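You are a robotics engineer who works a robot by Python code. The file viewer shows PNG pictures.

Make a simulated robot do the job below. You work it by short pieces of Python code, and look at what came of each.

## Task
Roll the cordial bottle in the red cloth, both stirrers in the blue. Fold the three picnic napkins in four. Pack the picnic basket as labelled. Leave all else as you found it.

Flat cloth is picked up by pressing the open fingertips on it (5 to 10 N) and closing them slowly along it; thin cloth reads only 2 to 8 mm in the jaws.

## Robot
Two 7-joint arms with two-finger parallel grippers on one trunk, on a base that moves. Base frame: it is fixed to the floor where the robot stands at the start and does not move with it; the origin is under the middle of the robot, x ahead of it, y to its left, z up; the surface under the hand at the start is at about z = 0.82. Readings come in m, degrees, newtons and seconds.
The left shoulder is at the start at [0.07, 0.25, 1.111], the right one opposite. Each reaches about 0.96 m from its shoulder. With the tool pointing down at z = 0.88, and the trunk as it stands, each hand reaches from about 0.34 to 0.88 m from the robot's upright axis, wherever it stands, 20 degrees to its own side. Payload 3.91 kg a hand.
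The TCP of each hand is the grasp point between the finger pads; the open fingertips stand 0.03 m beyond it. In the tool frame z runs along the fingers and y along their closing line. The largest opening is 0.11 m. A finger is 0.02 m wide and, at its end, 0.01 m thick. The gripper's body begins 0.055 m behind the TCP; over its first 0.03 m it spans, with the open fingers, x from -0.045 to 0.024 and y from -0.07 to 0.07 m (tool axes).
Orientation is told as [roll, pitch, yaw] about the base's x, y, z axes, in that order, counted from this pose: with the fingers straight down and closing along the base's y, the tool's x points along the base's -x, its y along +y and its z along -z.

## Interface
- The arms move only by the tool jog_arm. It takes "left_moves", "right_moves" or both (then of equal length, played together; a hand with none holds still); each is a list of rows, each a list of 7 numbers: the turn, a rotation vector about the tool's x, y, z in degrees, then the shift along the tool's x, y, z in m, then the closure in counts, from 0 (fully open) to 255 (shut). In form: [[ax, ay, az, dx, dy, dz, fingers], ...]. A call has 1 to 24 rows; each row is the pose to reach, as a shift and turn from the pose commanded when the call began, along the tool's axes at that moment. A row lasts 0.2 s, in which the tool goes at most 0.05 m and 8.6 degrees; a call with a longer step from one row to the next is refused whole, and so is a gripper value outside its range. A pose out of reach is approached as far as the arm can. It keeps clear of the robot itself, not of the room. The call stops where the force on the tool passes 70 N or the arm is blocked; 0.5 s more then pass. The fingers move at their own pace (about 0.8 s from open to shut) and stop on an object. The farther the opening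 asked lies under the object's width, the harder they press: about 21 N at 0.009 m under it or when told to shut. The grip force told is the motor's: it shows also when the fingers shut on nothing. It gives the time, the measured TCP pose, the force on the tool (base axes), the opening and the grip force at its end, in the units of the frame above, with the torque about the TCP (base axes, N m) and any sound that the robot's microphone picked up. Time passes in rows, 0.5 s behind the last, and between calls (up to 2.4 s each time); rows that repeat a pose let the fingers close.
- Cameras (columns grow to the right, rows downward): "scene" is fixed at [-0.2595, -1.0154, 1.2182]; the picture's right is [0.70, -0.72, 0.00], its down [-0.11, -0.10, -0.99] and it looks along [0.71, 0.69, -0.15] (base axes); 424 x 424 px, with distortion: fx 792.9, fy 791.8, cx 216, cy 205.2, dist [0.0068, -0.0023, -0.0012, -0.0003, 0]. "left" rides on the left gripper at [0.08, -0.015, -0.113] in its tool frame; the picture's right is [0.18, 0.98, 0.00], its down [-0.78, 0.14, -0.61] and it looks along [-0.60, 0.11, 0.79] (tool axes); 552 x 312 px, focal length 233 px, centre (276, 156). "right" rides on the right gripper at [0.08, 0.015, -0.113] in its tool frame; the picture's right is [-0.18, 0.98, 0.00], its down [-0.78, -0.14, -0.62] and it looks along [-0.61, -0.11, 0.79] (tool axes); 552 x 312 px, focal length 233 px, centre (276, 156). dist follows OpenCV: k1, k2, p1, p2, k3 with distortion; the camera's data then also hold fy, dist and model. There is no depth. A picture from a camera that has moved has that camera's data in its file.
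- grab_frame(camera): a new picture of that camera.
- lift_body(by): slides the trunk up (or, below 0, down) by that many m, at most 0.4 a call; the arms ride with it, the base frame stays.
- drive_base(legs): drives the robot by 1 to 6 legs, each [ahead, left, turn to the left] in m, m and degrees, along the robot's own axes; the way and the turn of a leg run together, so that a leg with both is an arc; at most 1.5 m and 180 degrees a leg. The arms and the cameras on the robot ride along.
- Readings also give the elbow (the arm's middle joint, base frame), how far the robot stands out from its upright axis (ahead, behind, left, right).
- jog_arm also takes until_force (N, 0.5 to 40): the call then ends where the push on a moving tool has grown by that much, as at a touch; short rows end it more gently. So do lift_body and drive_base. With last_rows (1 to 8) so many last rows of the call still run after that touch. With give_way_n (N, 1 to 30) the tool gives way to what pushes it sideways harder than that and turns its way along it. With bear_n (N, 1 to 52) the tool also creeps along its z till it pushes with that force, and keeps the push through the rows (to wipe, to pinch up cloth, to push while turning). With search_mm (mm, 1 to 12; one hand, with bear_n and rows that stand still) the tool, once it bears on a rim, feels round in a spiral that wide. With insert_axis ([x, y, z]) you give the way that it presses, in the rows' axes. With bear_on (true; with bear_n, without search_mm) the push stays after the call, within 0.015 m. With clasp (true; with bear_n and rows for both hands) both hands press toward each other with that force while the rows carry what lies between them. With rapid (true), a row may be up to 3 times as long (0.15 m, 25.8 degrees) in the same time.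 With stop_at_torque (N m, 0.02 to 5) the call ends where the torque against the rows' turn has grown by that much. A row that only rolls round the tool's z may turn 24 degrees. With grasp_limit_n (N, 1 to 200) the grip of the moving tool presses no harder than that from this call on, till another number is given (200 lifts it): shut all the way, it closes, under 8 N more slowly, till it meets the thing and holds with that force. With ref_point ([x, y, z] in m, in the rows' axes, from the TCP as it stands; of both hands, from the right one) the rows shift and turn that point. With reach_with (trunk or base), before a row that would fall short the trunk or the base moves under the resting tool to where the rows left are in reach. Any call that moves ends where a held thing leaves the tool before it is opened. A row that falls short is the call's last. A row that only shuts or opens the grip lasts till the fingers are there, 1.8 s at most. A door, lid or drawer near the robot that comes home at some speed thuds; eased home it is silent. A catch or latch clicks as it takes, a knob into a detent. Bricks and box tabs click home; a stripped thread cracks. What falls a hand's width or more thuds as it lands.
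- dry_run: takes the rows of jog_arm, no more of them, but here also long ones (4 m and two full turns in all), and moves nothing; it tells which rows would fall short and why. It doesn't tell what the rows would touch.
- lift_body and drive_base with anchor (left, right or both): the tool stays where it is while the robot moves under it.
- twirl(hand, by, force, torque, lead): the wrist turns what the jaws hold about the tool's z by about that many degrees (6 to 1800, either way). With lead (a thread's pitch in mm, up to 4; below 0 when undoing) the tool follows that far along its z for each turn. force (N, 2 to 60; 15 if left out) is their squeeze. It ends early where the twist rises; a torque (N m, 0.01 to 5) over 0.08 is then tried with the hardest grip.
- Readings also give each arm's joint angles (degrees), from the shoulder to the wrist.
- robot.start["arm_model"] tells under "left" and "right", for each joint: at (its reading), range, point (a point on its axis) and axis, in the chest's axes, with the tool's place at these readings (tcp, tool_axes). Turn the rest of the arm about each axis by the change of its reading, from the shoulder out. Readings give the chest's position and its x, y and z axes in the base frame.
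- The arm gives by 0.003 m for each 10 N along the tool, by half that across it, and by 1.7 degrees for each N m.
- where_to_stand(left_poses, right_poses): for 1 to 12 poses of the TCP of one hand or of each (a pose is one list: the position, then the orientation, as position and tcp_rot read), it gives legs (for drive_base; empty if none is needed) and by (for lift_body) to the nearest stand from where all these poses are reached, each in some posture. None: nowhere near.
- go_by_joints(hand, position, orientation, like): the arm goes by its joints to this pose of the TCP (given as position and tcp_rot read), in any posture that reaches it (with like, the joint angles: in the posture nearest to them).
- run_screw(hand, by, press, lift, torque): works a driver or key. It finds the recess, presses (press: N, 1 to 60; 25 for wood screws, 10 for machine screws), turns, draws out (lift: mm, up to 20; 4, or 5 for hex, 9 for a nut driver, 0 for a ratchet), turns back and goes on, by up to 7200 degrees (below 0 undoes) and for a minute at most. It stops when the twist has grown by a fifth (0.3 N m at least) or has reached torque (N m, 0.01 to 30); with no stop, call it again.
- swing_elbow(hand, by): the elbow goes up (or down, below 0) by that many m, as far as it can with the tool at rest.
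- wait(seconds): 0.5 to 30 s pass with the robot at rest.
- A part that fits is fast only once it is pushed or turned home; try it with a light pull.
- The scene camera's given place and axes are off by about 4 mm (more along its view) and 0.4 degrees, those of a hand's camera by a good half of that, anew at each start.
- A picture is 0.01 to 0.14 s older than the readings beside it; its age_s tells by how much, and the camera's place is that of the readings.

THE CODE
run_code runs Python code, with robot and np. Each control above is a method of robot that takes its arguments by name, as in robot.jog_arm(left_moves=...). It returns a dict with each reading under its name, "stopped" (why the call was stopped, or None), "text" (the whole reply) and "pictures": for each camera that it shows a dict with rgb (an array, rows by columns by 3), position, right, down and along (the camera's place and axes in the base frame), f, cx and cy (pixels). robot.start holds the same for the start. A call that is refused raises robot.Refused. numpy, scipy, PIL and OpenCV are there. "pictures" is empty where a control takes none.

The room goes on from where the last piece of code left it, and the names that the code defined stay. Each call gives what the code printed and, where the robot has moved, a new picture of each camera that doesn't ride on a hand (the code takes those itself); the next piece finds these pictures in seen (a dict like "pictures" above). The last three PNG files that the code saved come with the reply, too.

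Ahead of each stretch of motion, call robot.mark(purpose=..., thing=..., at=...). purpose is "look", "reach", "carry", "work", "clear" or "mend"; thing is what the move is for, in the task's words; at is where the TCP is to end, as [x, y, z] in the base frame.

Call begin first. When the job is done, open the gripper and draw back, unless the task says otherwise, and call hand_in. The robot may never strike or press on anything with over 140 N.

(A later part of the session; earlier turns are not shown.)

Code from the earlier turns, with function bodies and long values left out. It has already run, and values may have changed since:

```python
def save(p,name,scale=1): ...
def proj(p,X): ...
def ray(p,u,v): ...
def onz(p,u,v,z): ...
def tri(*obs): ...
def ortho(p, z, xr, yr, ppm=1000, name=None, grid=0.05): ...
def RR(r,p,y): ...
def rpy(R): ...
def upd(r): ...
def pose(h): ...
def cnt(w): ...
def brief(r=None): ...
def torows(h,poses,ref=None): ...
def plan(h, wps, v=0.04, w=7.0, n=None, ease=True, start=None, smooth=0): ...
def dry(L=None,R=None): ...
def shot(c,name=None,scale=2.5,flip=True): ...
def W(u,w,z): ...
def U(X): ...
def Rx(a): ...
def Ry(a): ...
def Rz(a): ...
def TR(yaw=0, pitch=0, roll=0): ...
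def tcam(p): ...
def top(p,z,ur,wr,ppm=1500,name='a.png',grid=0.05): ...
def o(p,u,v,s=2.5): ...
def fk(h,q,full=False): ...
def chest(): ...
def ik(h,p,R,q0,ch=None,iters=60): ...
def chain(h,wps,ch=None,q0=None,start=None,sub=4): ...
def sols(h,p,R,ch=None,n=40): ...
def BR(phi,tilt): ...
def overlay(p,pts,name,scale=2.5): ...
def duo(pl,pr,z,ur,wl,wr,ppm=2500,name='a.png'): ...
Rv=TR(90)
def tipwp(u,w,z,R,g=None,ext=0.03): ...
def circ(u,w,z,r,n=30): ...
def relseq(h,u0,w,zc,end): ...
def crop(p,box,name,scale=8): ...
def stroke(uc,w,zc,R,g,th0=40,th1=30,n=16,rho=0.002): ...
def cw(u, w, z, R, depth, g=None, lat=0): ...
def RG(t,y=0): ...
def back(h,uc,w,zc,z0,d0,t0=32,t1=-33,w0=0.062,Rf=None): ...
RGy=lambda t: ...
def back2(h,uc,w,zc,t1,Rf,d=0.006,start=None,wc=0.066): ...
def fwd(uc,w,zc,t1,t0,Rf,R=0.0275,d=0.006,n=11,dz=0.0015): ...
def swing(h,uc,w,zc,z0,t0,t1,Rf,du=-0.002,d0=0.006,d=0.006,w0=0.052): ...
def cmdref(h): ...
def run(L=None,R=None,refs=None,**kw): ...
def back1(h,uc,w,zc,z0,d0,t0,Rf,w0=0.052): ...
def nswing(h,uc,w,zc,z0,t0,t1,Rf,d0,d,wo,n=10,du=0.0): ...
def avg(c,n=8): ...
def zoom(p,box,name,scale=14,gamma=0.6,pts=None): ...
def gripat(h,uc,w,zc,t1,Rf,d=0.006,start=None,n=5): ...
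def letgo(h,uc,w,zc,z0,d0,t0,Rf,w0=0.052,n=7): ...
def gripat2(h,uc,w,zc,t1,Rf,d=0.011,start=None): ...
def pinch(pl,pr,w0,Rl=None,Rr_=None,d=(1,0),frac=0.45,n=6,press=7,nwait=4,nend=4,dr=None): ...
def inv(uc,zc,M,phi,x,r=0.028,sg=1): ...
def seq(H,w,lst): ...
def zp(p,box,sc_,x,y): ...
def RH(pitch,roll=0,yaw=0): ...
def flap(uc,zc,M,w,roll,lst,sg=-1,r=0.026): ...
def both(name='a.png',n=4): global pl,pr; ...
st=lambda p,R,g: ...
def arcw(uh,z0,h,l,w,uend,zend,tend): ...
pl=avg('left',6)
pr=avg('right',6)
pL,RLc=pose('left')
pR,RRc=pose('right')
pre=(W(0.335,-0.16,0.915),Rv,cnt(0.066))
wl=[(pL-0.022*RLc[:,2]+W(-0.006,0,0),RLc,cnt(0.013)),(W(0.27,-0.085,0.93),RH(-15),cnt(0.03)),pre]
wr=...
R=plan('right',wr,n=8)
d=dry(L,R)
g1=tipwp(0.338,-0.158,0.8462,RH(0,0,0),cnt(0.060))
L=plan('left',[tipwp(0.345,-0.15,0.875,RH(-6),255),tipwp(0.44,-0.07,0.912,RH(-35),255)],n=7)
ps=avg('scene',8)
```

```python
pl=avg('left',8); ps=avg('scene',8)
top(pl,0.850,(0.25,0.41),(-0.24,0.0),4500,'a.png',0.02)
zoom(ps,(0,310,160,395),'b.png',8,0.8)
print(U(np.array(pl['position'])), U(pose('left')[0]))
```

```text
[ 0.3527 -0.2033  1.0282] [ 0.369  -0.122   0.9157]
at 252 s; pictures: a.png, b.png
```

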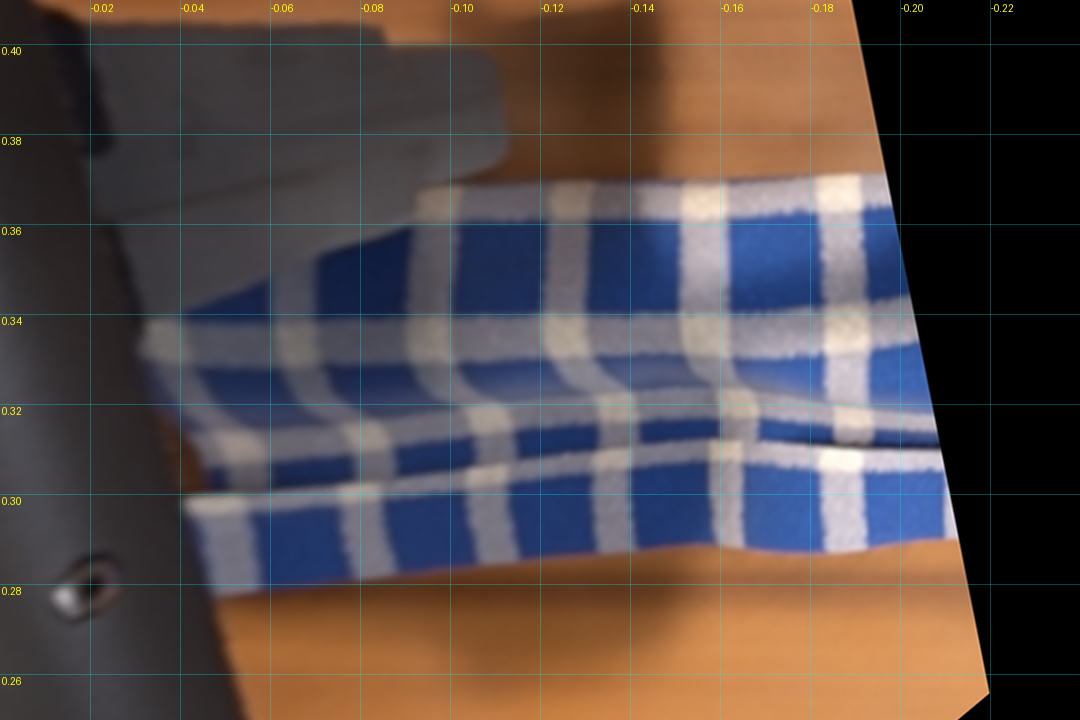

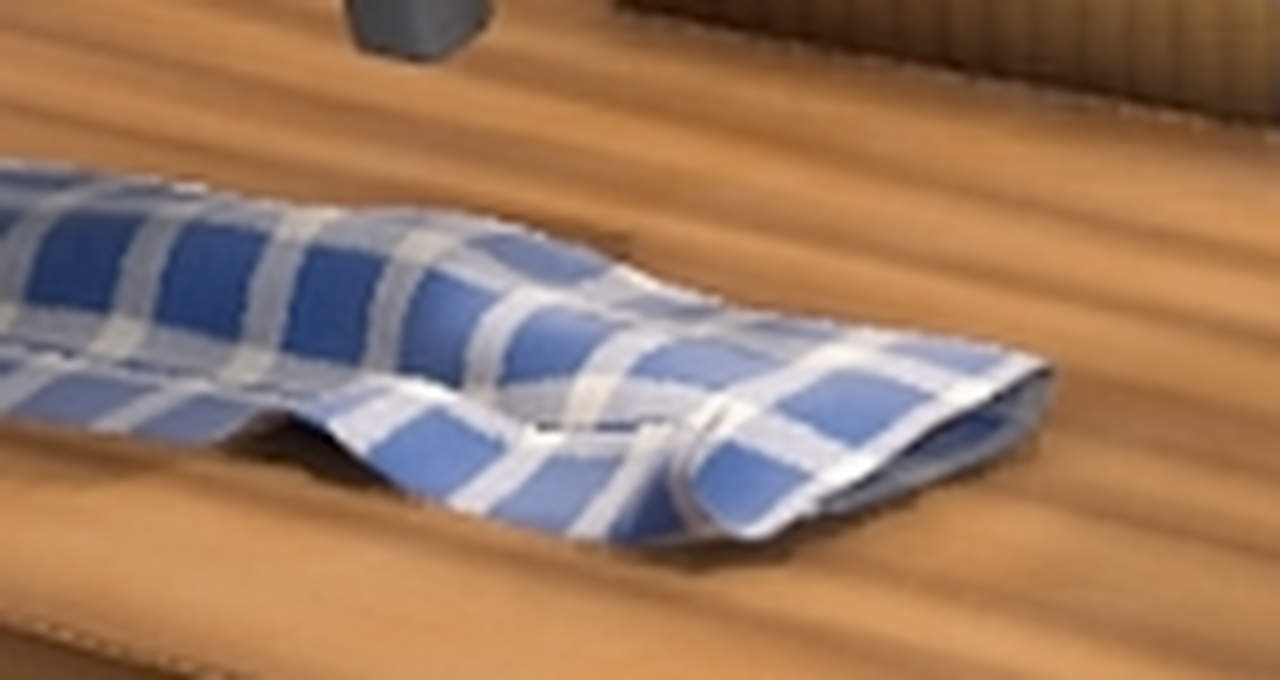

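```python
robot.mark(purpose='mend',thing='blue roll with the stirrers',at=list(W(0.346,-0.094,0.873)))
a=(0.346,-0.094)
L=plan('left',[(W(*a,0.912),Rv,cnt(0.057)),(W(*a,0.8745),Rv,cnt(0.057))],n=6)
L=[(p,R_,cnt(0.057)) for p,R_,g in L]
r=run(L,None,grasp_limit_n=200)
Q=[(W(*a,0.8735),Rv,cnt(0.057))]*3+[(W(*a,0.8735),Rv,cnt(x)) for x in(0.048,0.039,0.030,0.02,0.01,0,0,0)]
r=run(Q,None,bear_n=5)
both()
```

```text
t 253.3 stopped: None
  left [0.3583, -0.016, 0.8742] [0.0, -0.1, 102.5] F [-0.3, -0.1, 0.4] T [0.01, -0.03, 0.01] open 0.0571 ff 0.0 j [93.8, -0.6, -119.3, 94.4, -88.3, 60.5, 3.2] elb [0.282, 0.2988, 1.248]
  right [0.4073, -0.3026, 0.9493] [0.3, -0.2, 103.0] F [0.6, -0.3, 0.1] T [0.05, 0.08, 0.0] open 0.0353 ff 0.1 j [104.5, 73.4, -121.7, 120.6, 84.5, -72.7, -43.2] elb [0.2087, -0.5962, 1.2538]
t 256.1 stopped: None
  left [0.3588, -0.0152, 0.8726] [0.3, 0.1, 103.7] F [0.2, 0.0, 5.1] T [0.01, 0.1, 0.35] open 0.0254 ff 20.1 j [93.5, -0.4, -119.3, 94.1, -88.2, 60.4, 3.9] elb [0.2821, 0.301, 1.2459]
  right [0.4073, -0.3025, 0.9494] [0.3, -0.2, 103.0] F [0.4, -0.4, 0.0] T [0.06, 0.06, 0.0] open 0.0353 ff 0.1 j [104.5, 73.4, -121.7, 120.6, 84.5, -72.7, -43.2] elb [0.2087, -0.5962, 1.2538]
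at 257 s; pictures: scene, a.png
```

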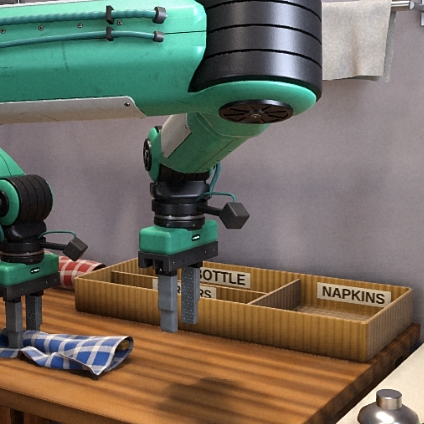

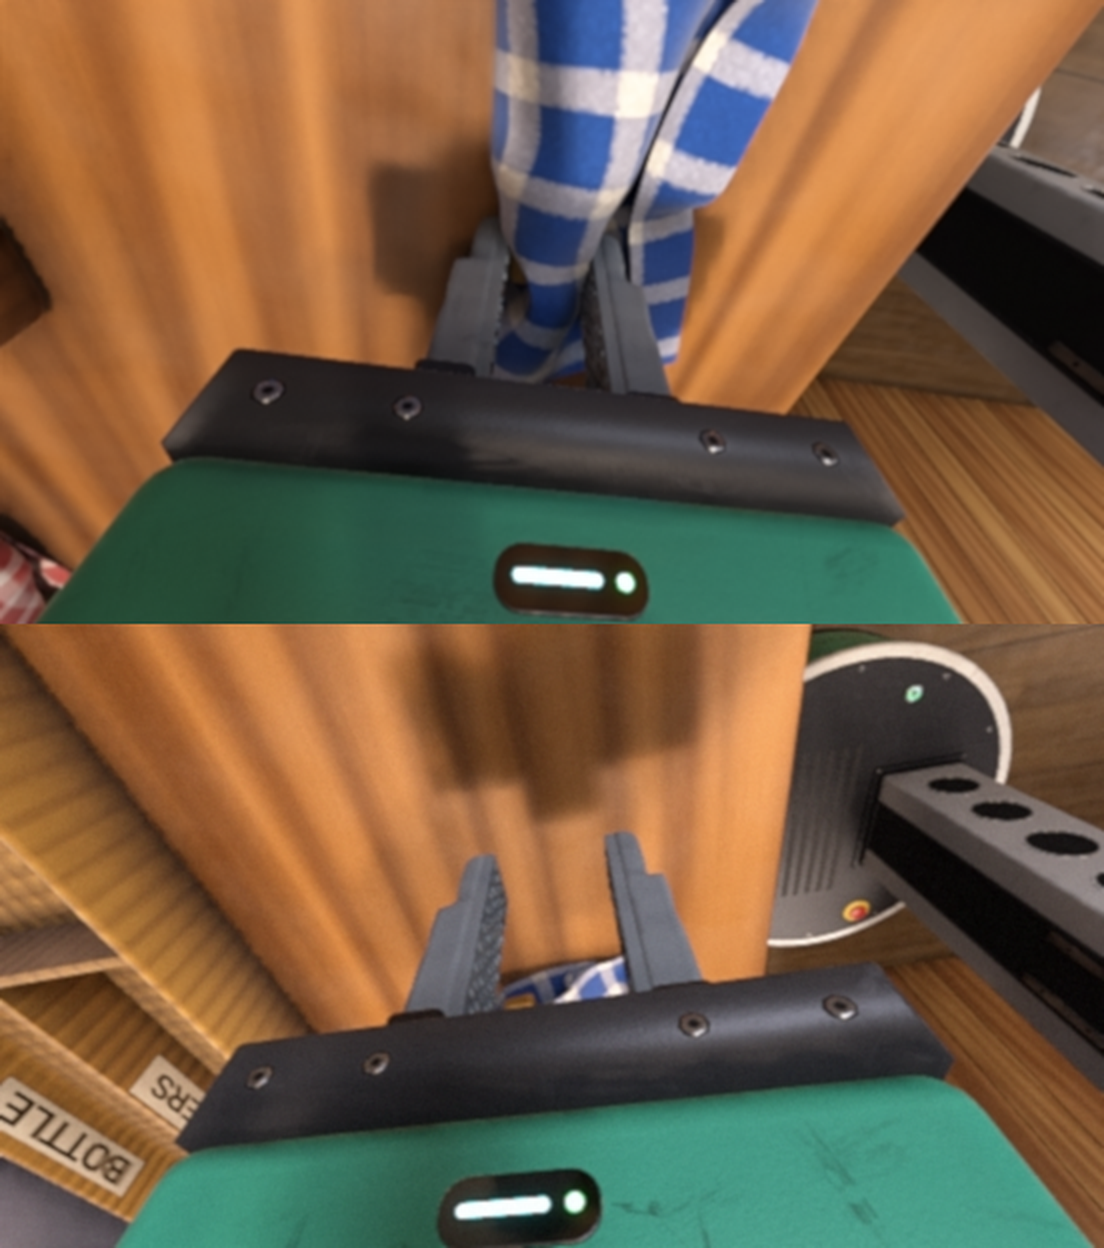

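```python
pl=avg('left',8); ps=avg('scene',8); pr=avg('right',8)
zoom(pl,(215,70,365,200),'a.png',8,0.6)
zoom(ps,(0,305,160,395),'b.png',8,0.8)
zoom(pr,(235,150,335,200),'c.png',10,0.8)
```

```text
at 261 s; pictures: a.png, b.png, c.png
```

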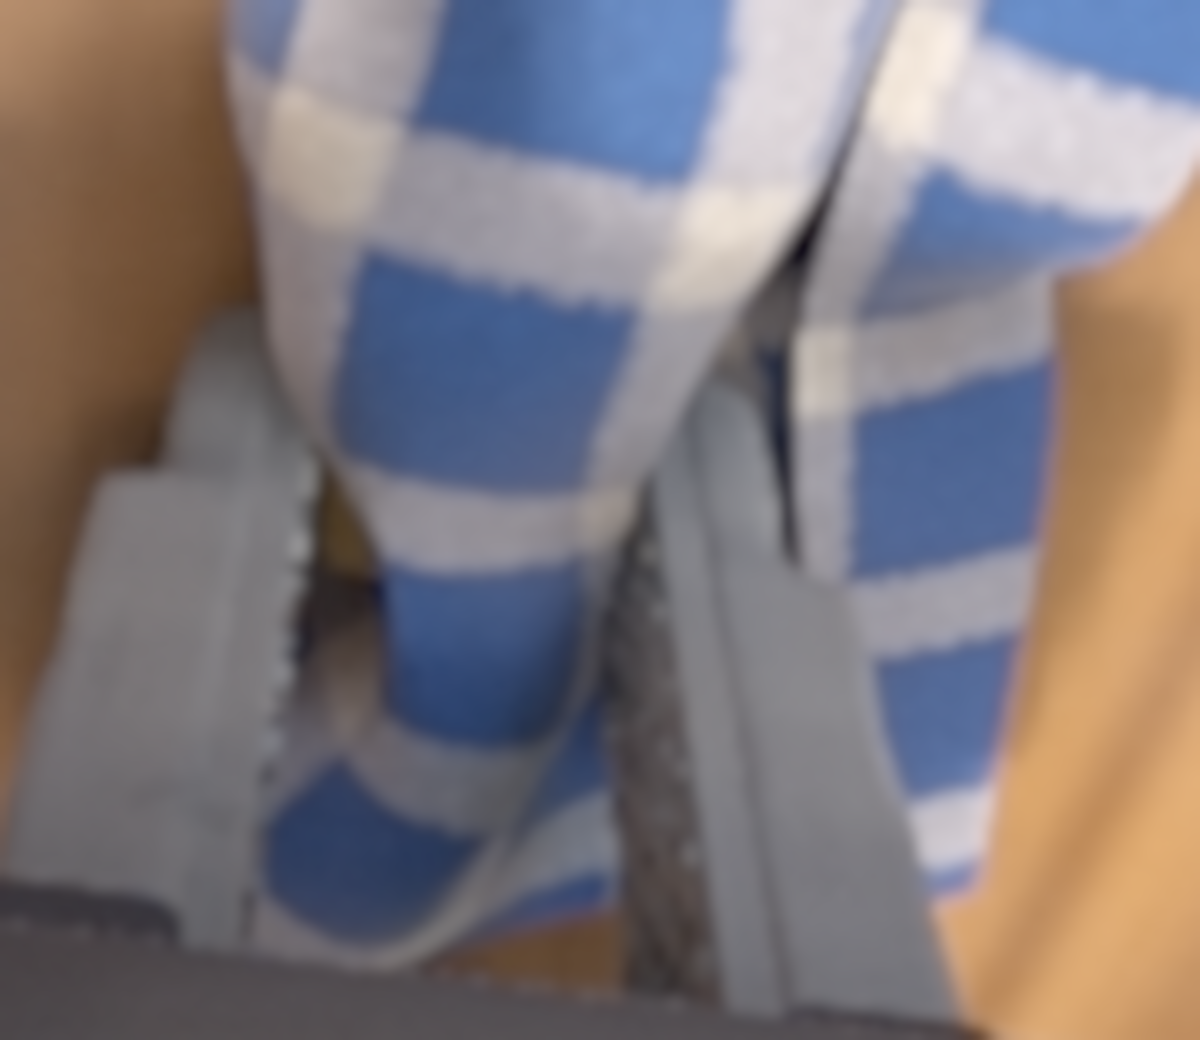

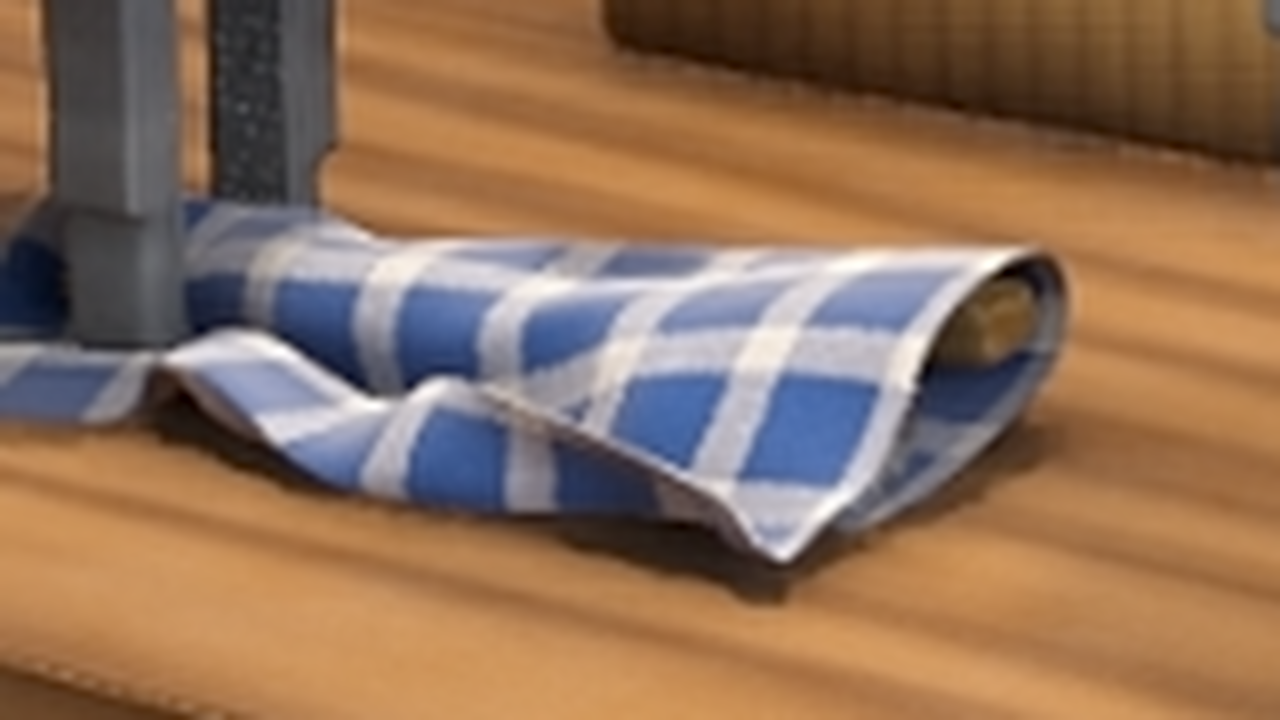

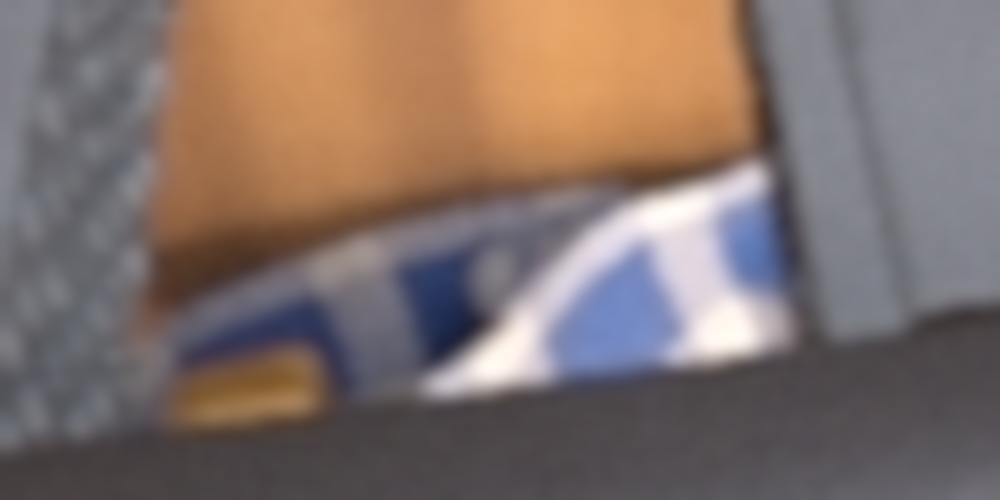

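```python
robot.mark(purpose='mend',thing='blue roll with the stirrers',at=list(W(0.34,-0.12,0.93)))
a=(0.346,-0.094)
Q=[(W(*a,0.8728),Rv,cnt(x)) for x in(0.032,0.04,0.048,0.056,0.06,0.06)]
Q+=plan('left',[(W(0.345,-0.094,0.90),Rv,cnt(0.06)),(W(0.34,-0.13,0.945),Rv,cnt(0.06))],n=5,start=Q[-1])
r=run(Q,None)
pl=avg('left',6); ps=avg('scene',6)
top(pl,0.850,(0.25,0.41),(-0.24,0.0),4500,'a.png',0.02)
zoom(ps,(0,305,160,395),'b.png',8,0.8)
```

```text
t 264.0 stopped: None
  left [0.3591, -0.0522, 0.9449] [-0.2, 0.1, 102.1] F [-0.3, -0.2, -0.2] T [0.03, -0.05, 0.0] open 0.0604 ff 0.2 j [98.7, -2.9, -113.0, 94.3, -82.8, 66.0, 3.2] elb [0.2812, 0.2817, 1.284]
  right [0.4074, -0.3024, 0.9493] [0.3, -0.2, 103.0] F [0.4, -0.3, -0.1] T [0.06, 0.06, 0.0] open 0.0353 ff 0.1 j [104.5, 73.4, -121.6, 120.6, 84.5, -72.7, -43.2] elb [0.2087, -0.5962, 1.2538]
at 264 s; pictures: scene, a.png, b.png
```

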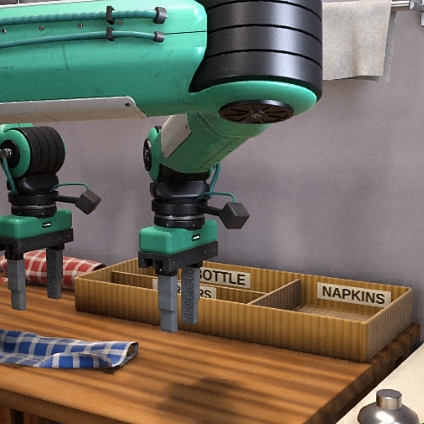

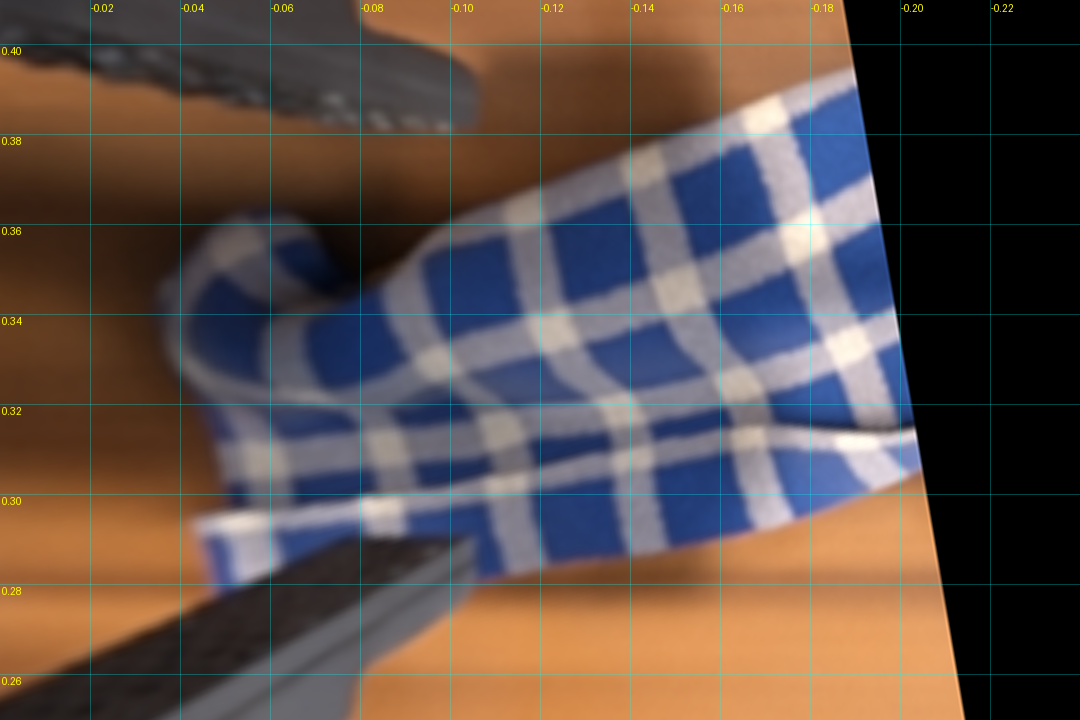

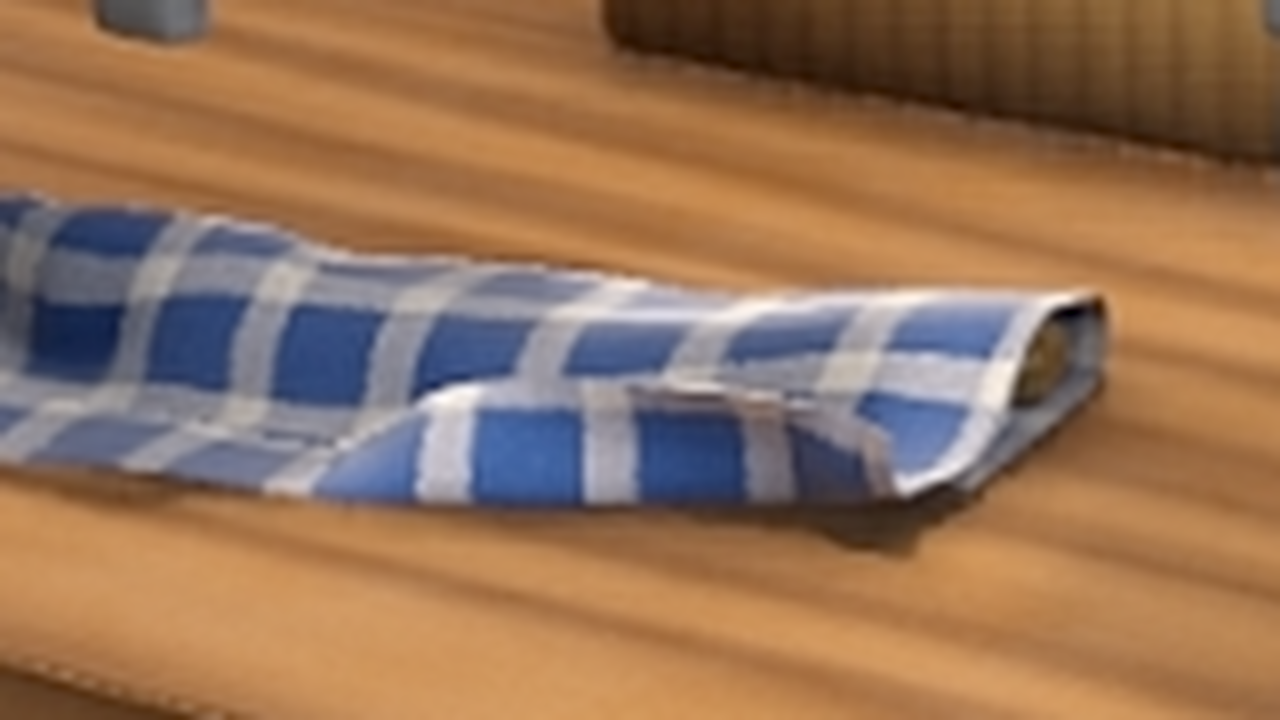

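```python
pl=avg('left',8); ps=avg('scene',8); pr=avg('right',8)
both()
top(ps,0.852,(0.22,0.46),(-0.32,-0.02),3500,'b.png',0.02)
zoom(pr,(200,130,335,200),'c.png',8,0.8)
```

```text
at 264 s; pictures: a.png, b.png, c.png
```

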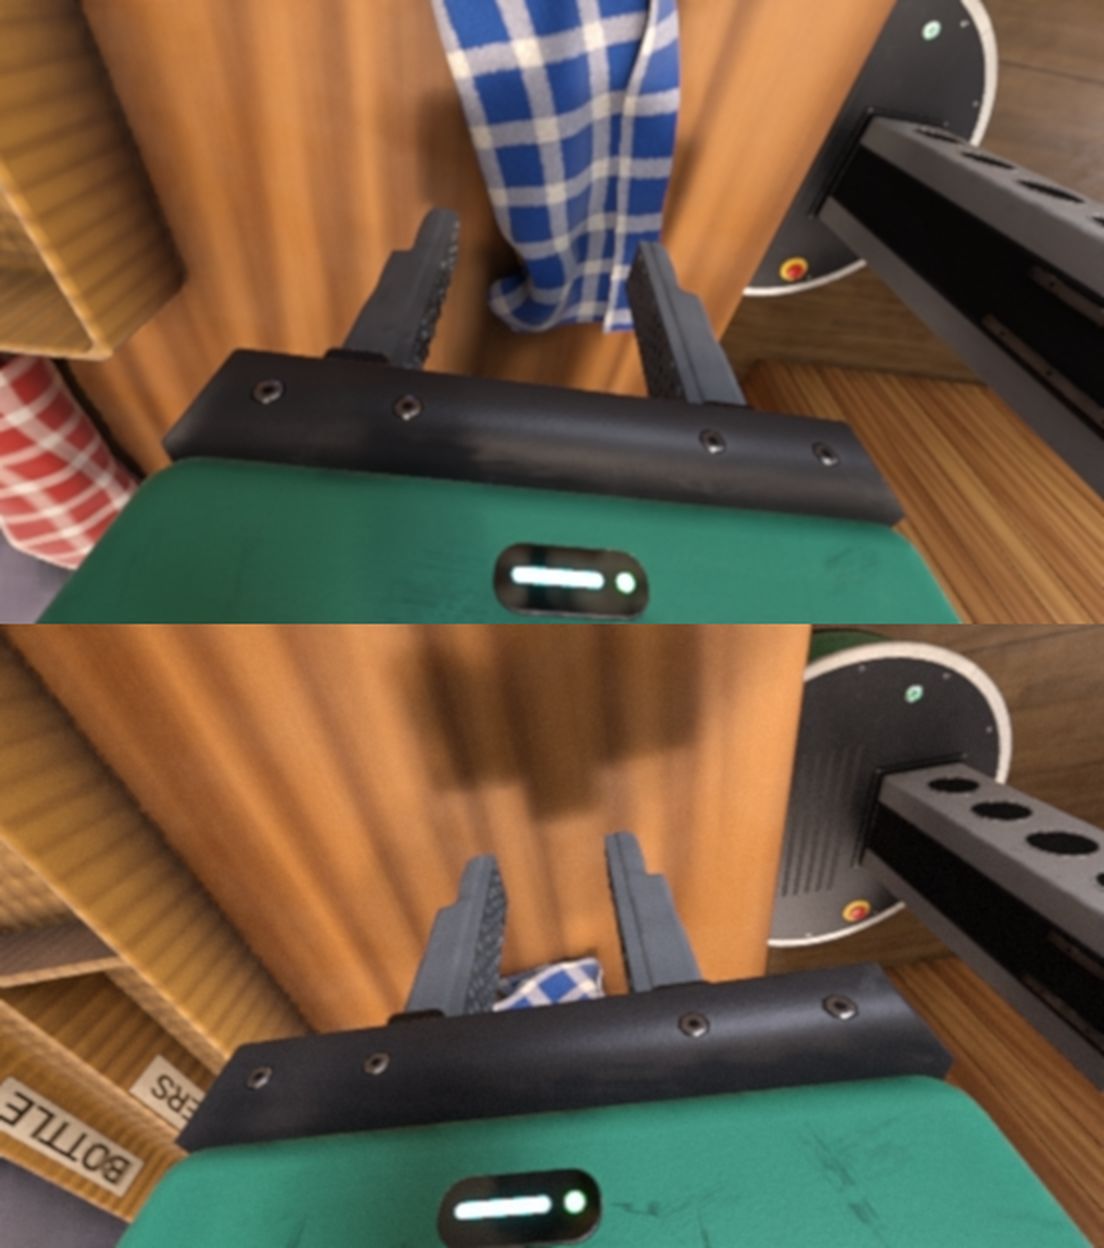

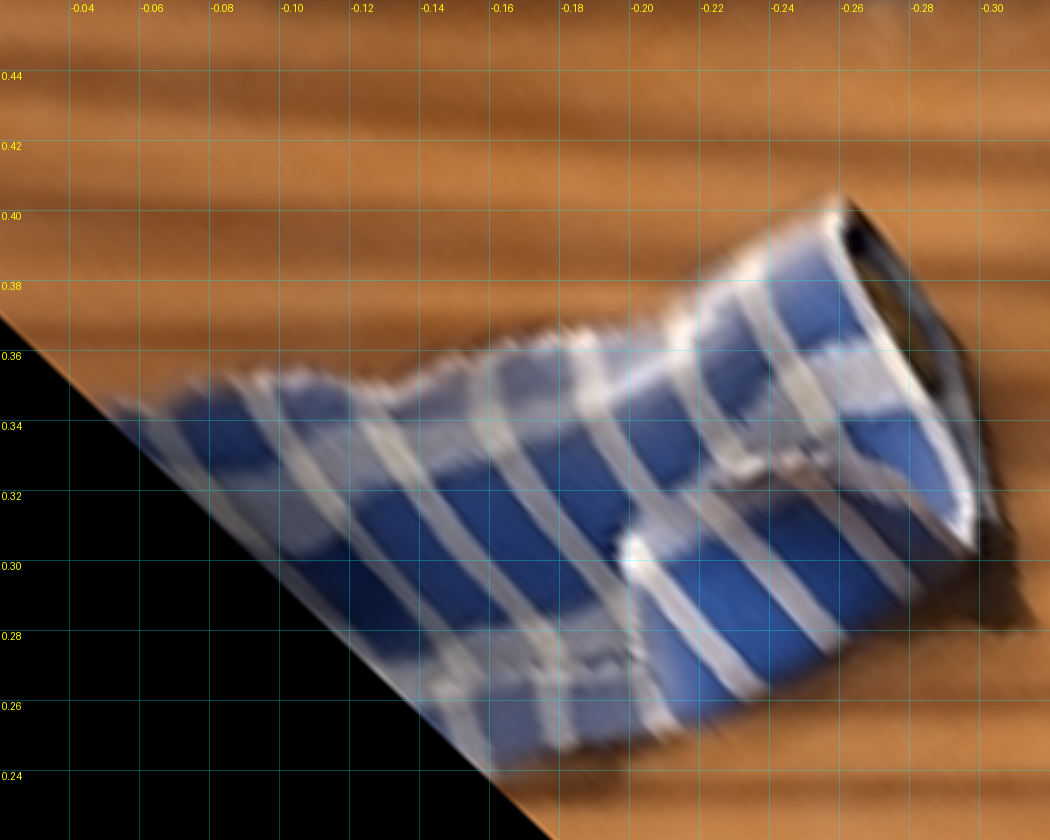

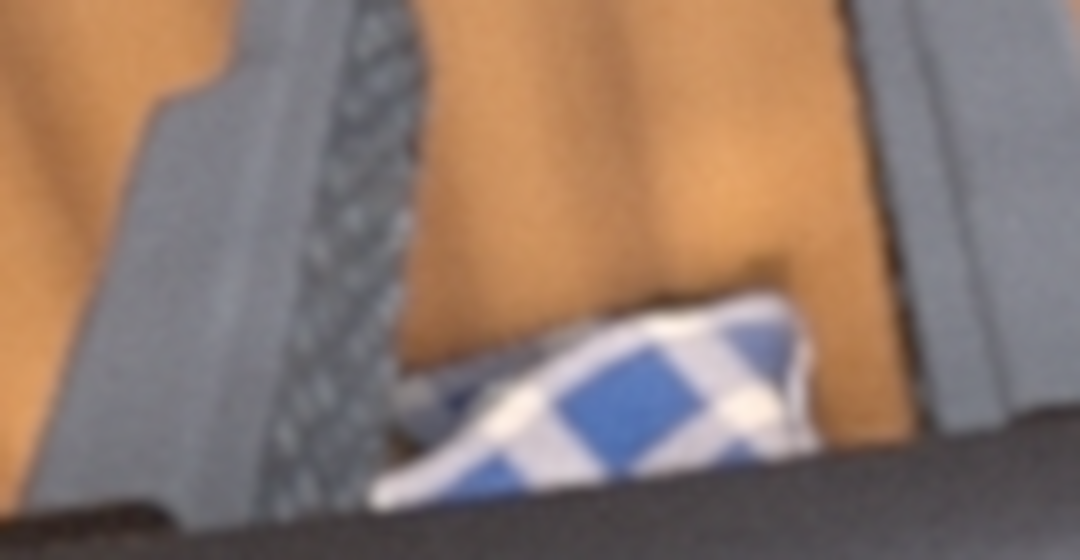

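```python
gl=(W(0.338,-0.046,0.925),RH(0,0,8),cnt(0.066)); gr=(W(0.368,-0.258,0.925),RH(0,0,14),cnt(0.085))
robot.mark(purpose='mend',thing='blue roll: its two ends',at=list(gl[0]))
L=plan('left',[gl],n=6); R=plan('right',[gr],n=6)
r=run(L,R); both(n=6)
duo(pl,pr,0.850,(0.26,0.43),(-0.14,-0.01),(-0.31,-0.17),4200,'c.png')
zoom(pr,(170,50,370,200),'b.png',6,0.7)
```

```text
t 265.6 stopped: None
  left [0.3394, 0.0296, 0.925] [0.0, 0.0, 110.7] F [-0.2, -0.2, -0.4] T [0.04, -0.02, 0.0] open 0.0663 ff 0.0 j [99.8, 7.0, -117.9, 104.5, -86.9, 61.8, 12.1] elb [0.2651, 0.35, 1.2898]
  right [0.4156, -0.1708, 0.9251] [0.0, 0.0, 116.5] F [0.6, -0.7, 0.0] T [0.1, 0.09, 0.0] open 0.0848 ff 0.1 j [98.3, 52.8, -119.0, 117.2, 83.9, -67.8, -39.2] elb [0.316, -0.4999, 1.2589]
at 266 s; pictures: scene, a.png, c.png, b.png
```

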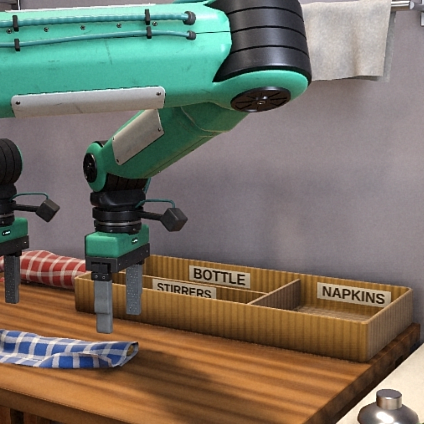

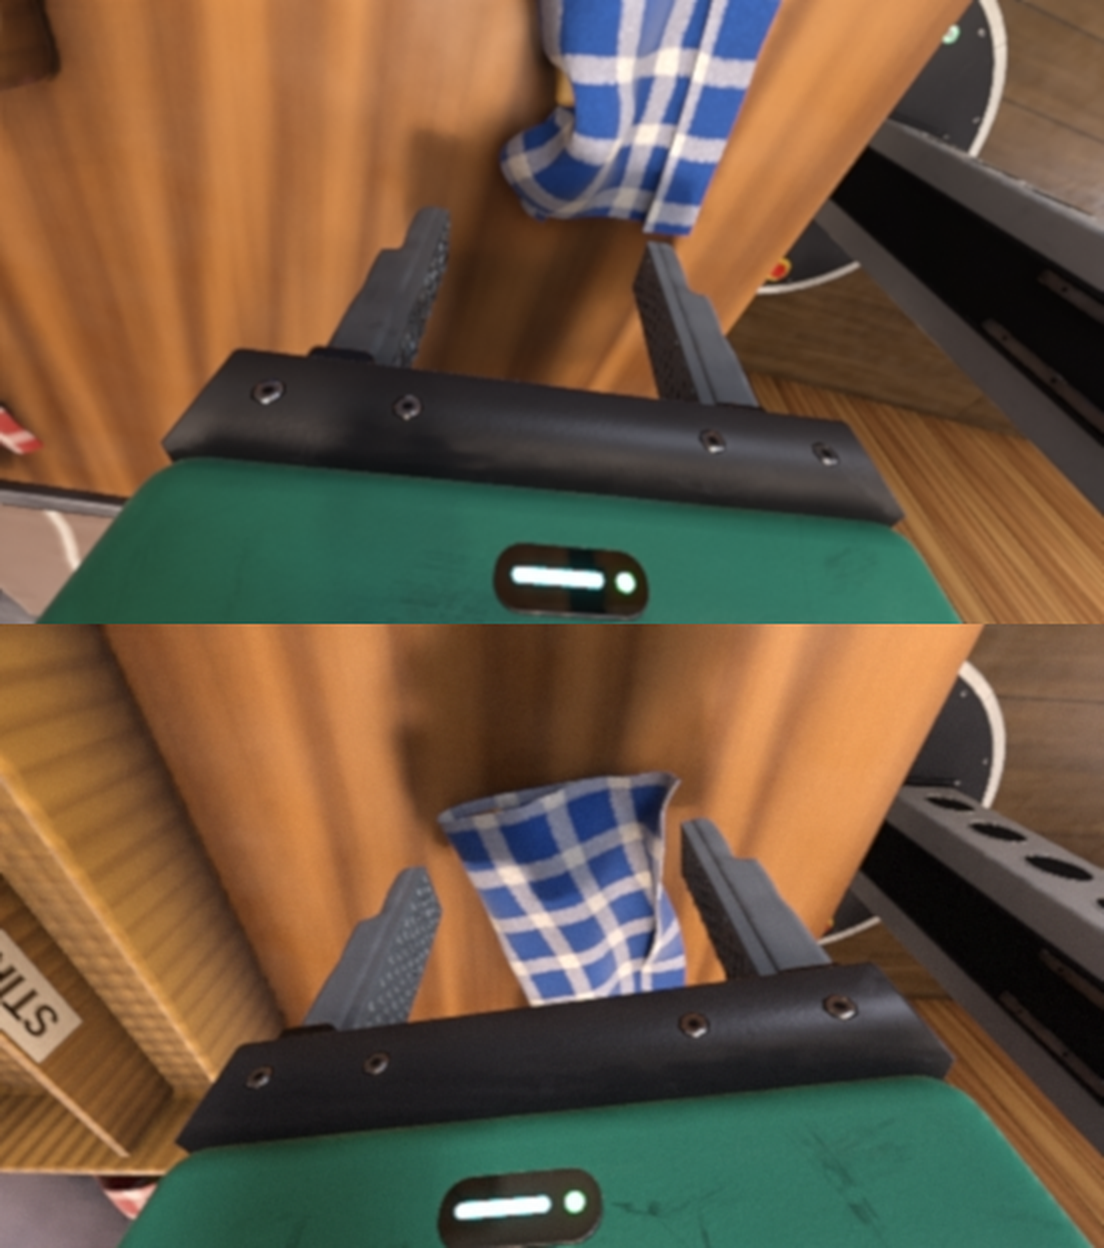

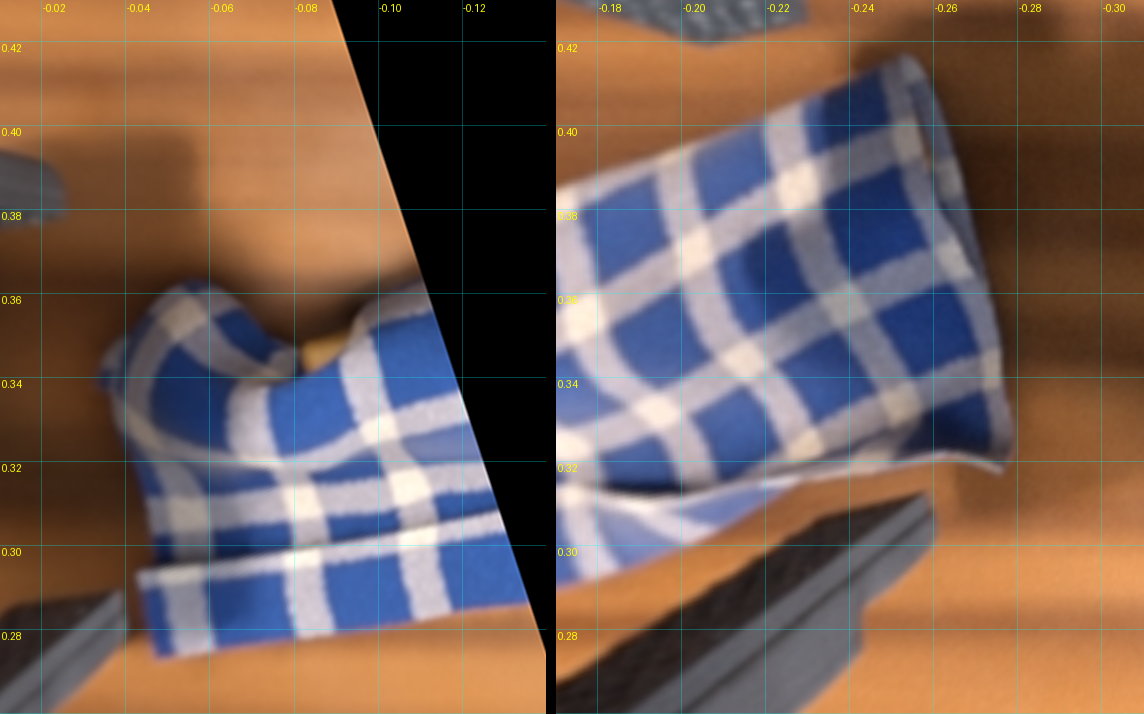

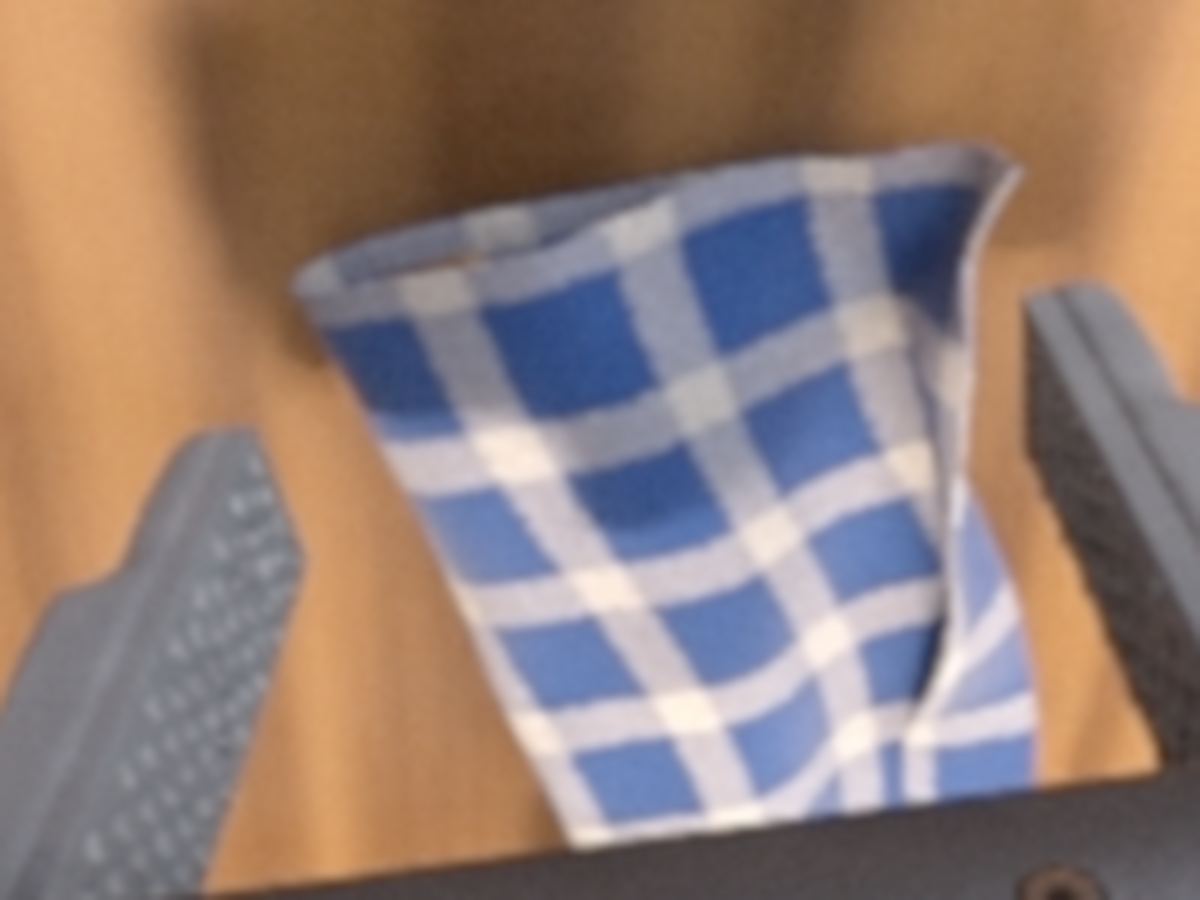

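```python
plA,prA=pl,pr
gl=tipwp(0.349,-0.064,0.878,RH(0,0,16),255); gr=(W(0.392,-0.29,0.925),RH(0,0,16),cnt(0.04))
robot.mark(purpose='mend',thing='stirrer tip sticking out of the blue roll',at=list(gl[0]))
L=plan('left',[gl],n=4); R=plan('right',[gr],n=4)
L=[(p,R_,255) for p,R_,g in L]
r=run(L,R); both(n=6)
zoom(plA,(240,10,330,110),'b.png',10,0.6)
zoom(pl,(225,40,335,140),'c.png',10,0.6)
```

```text
t 266.9 stopped: None
  left [0.355, 0.0144, 0.9079] [-0.3, -0.2, 118.6] F [-0.2, -0.1, 0.0] T [0.02, -0.04, 0.0] open 0.0 ff 16.4 j [97.8, 4.1, -118.4, 99.8, -86.9, 61.6, 18.7] elb [0.273, 0.331, 1.276]
  right [0.4465, -0.197, 0.9249] [0.2, -0.1, 118.8] F [0.5, -0.5, 0.0] T [0.08, 0.08, 0.0] open 0.0403 ff 0.1 j [99.3, 54.7, -119.9, 112.5, 86.4, -67.5, -48.7] elb [0.307, -0.5101, 1.261]
at 267 s; pictures: scene, a.png, b.png, c.png
```

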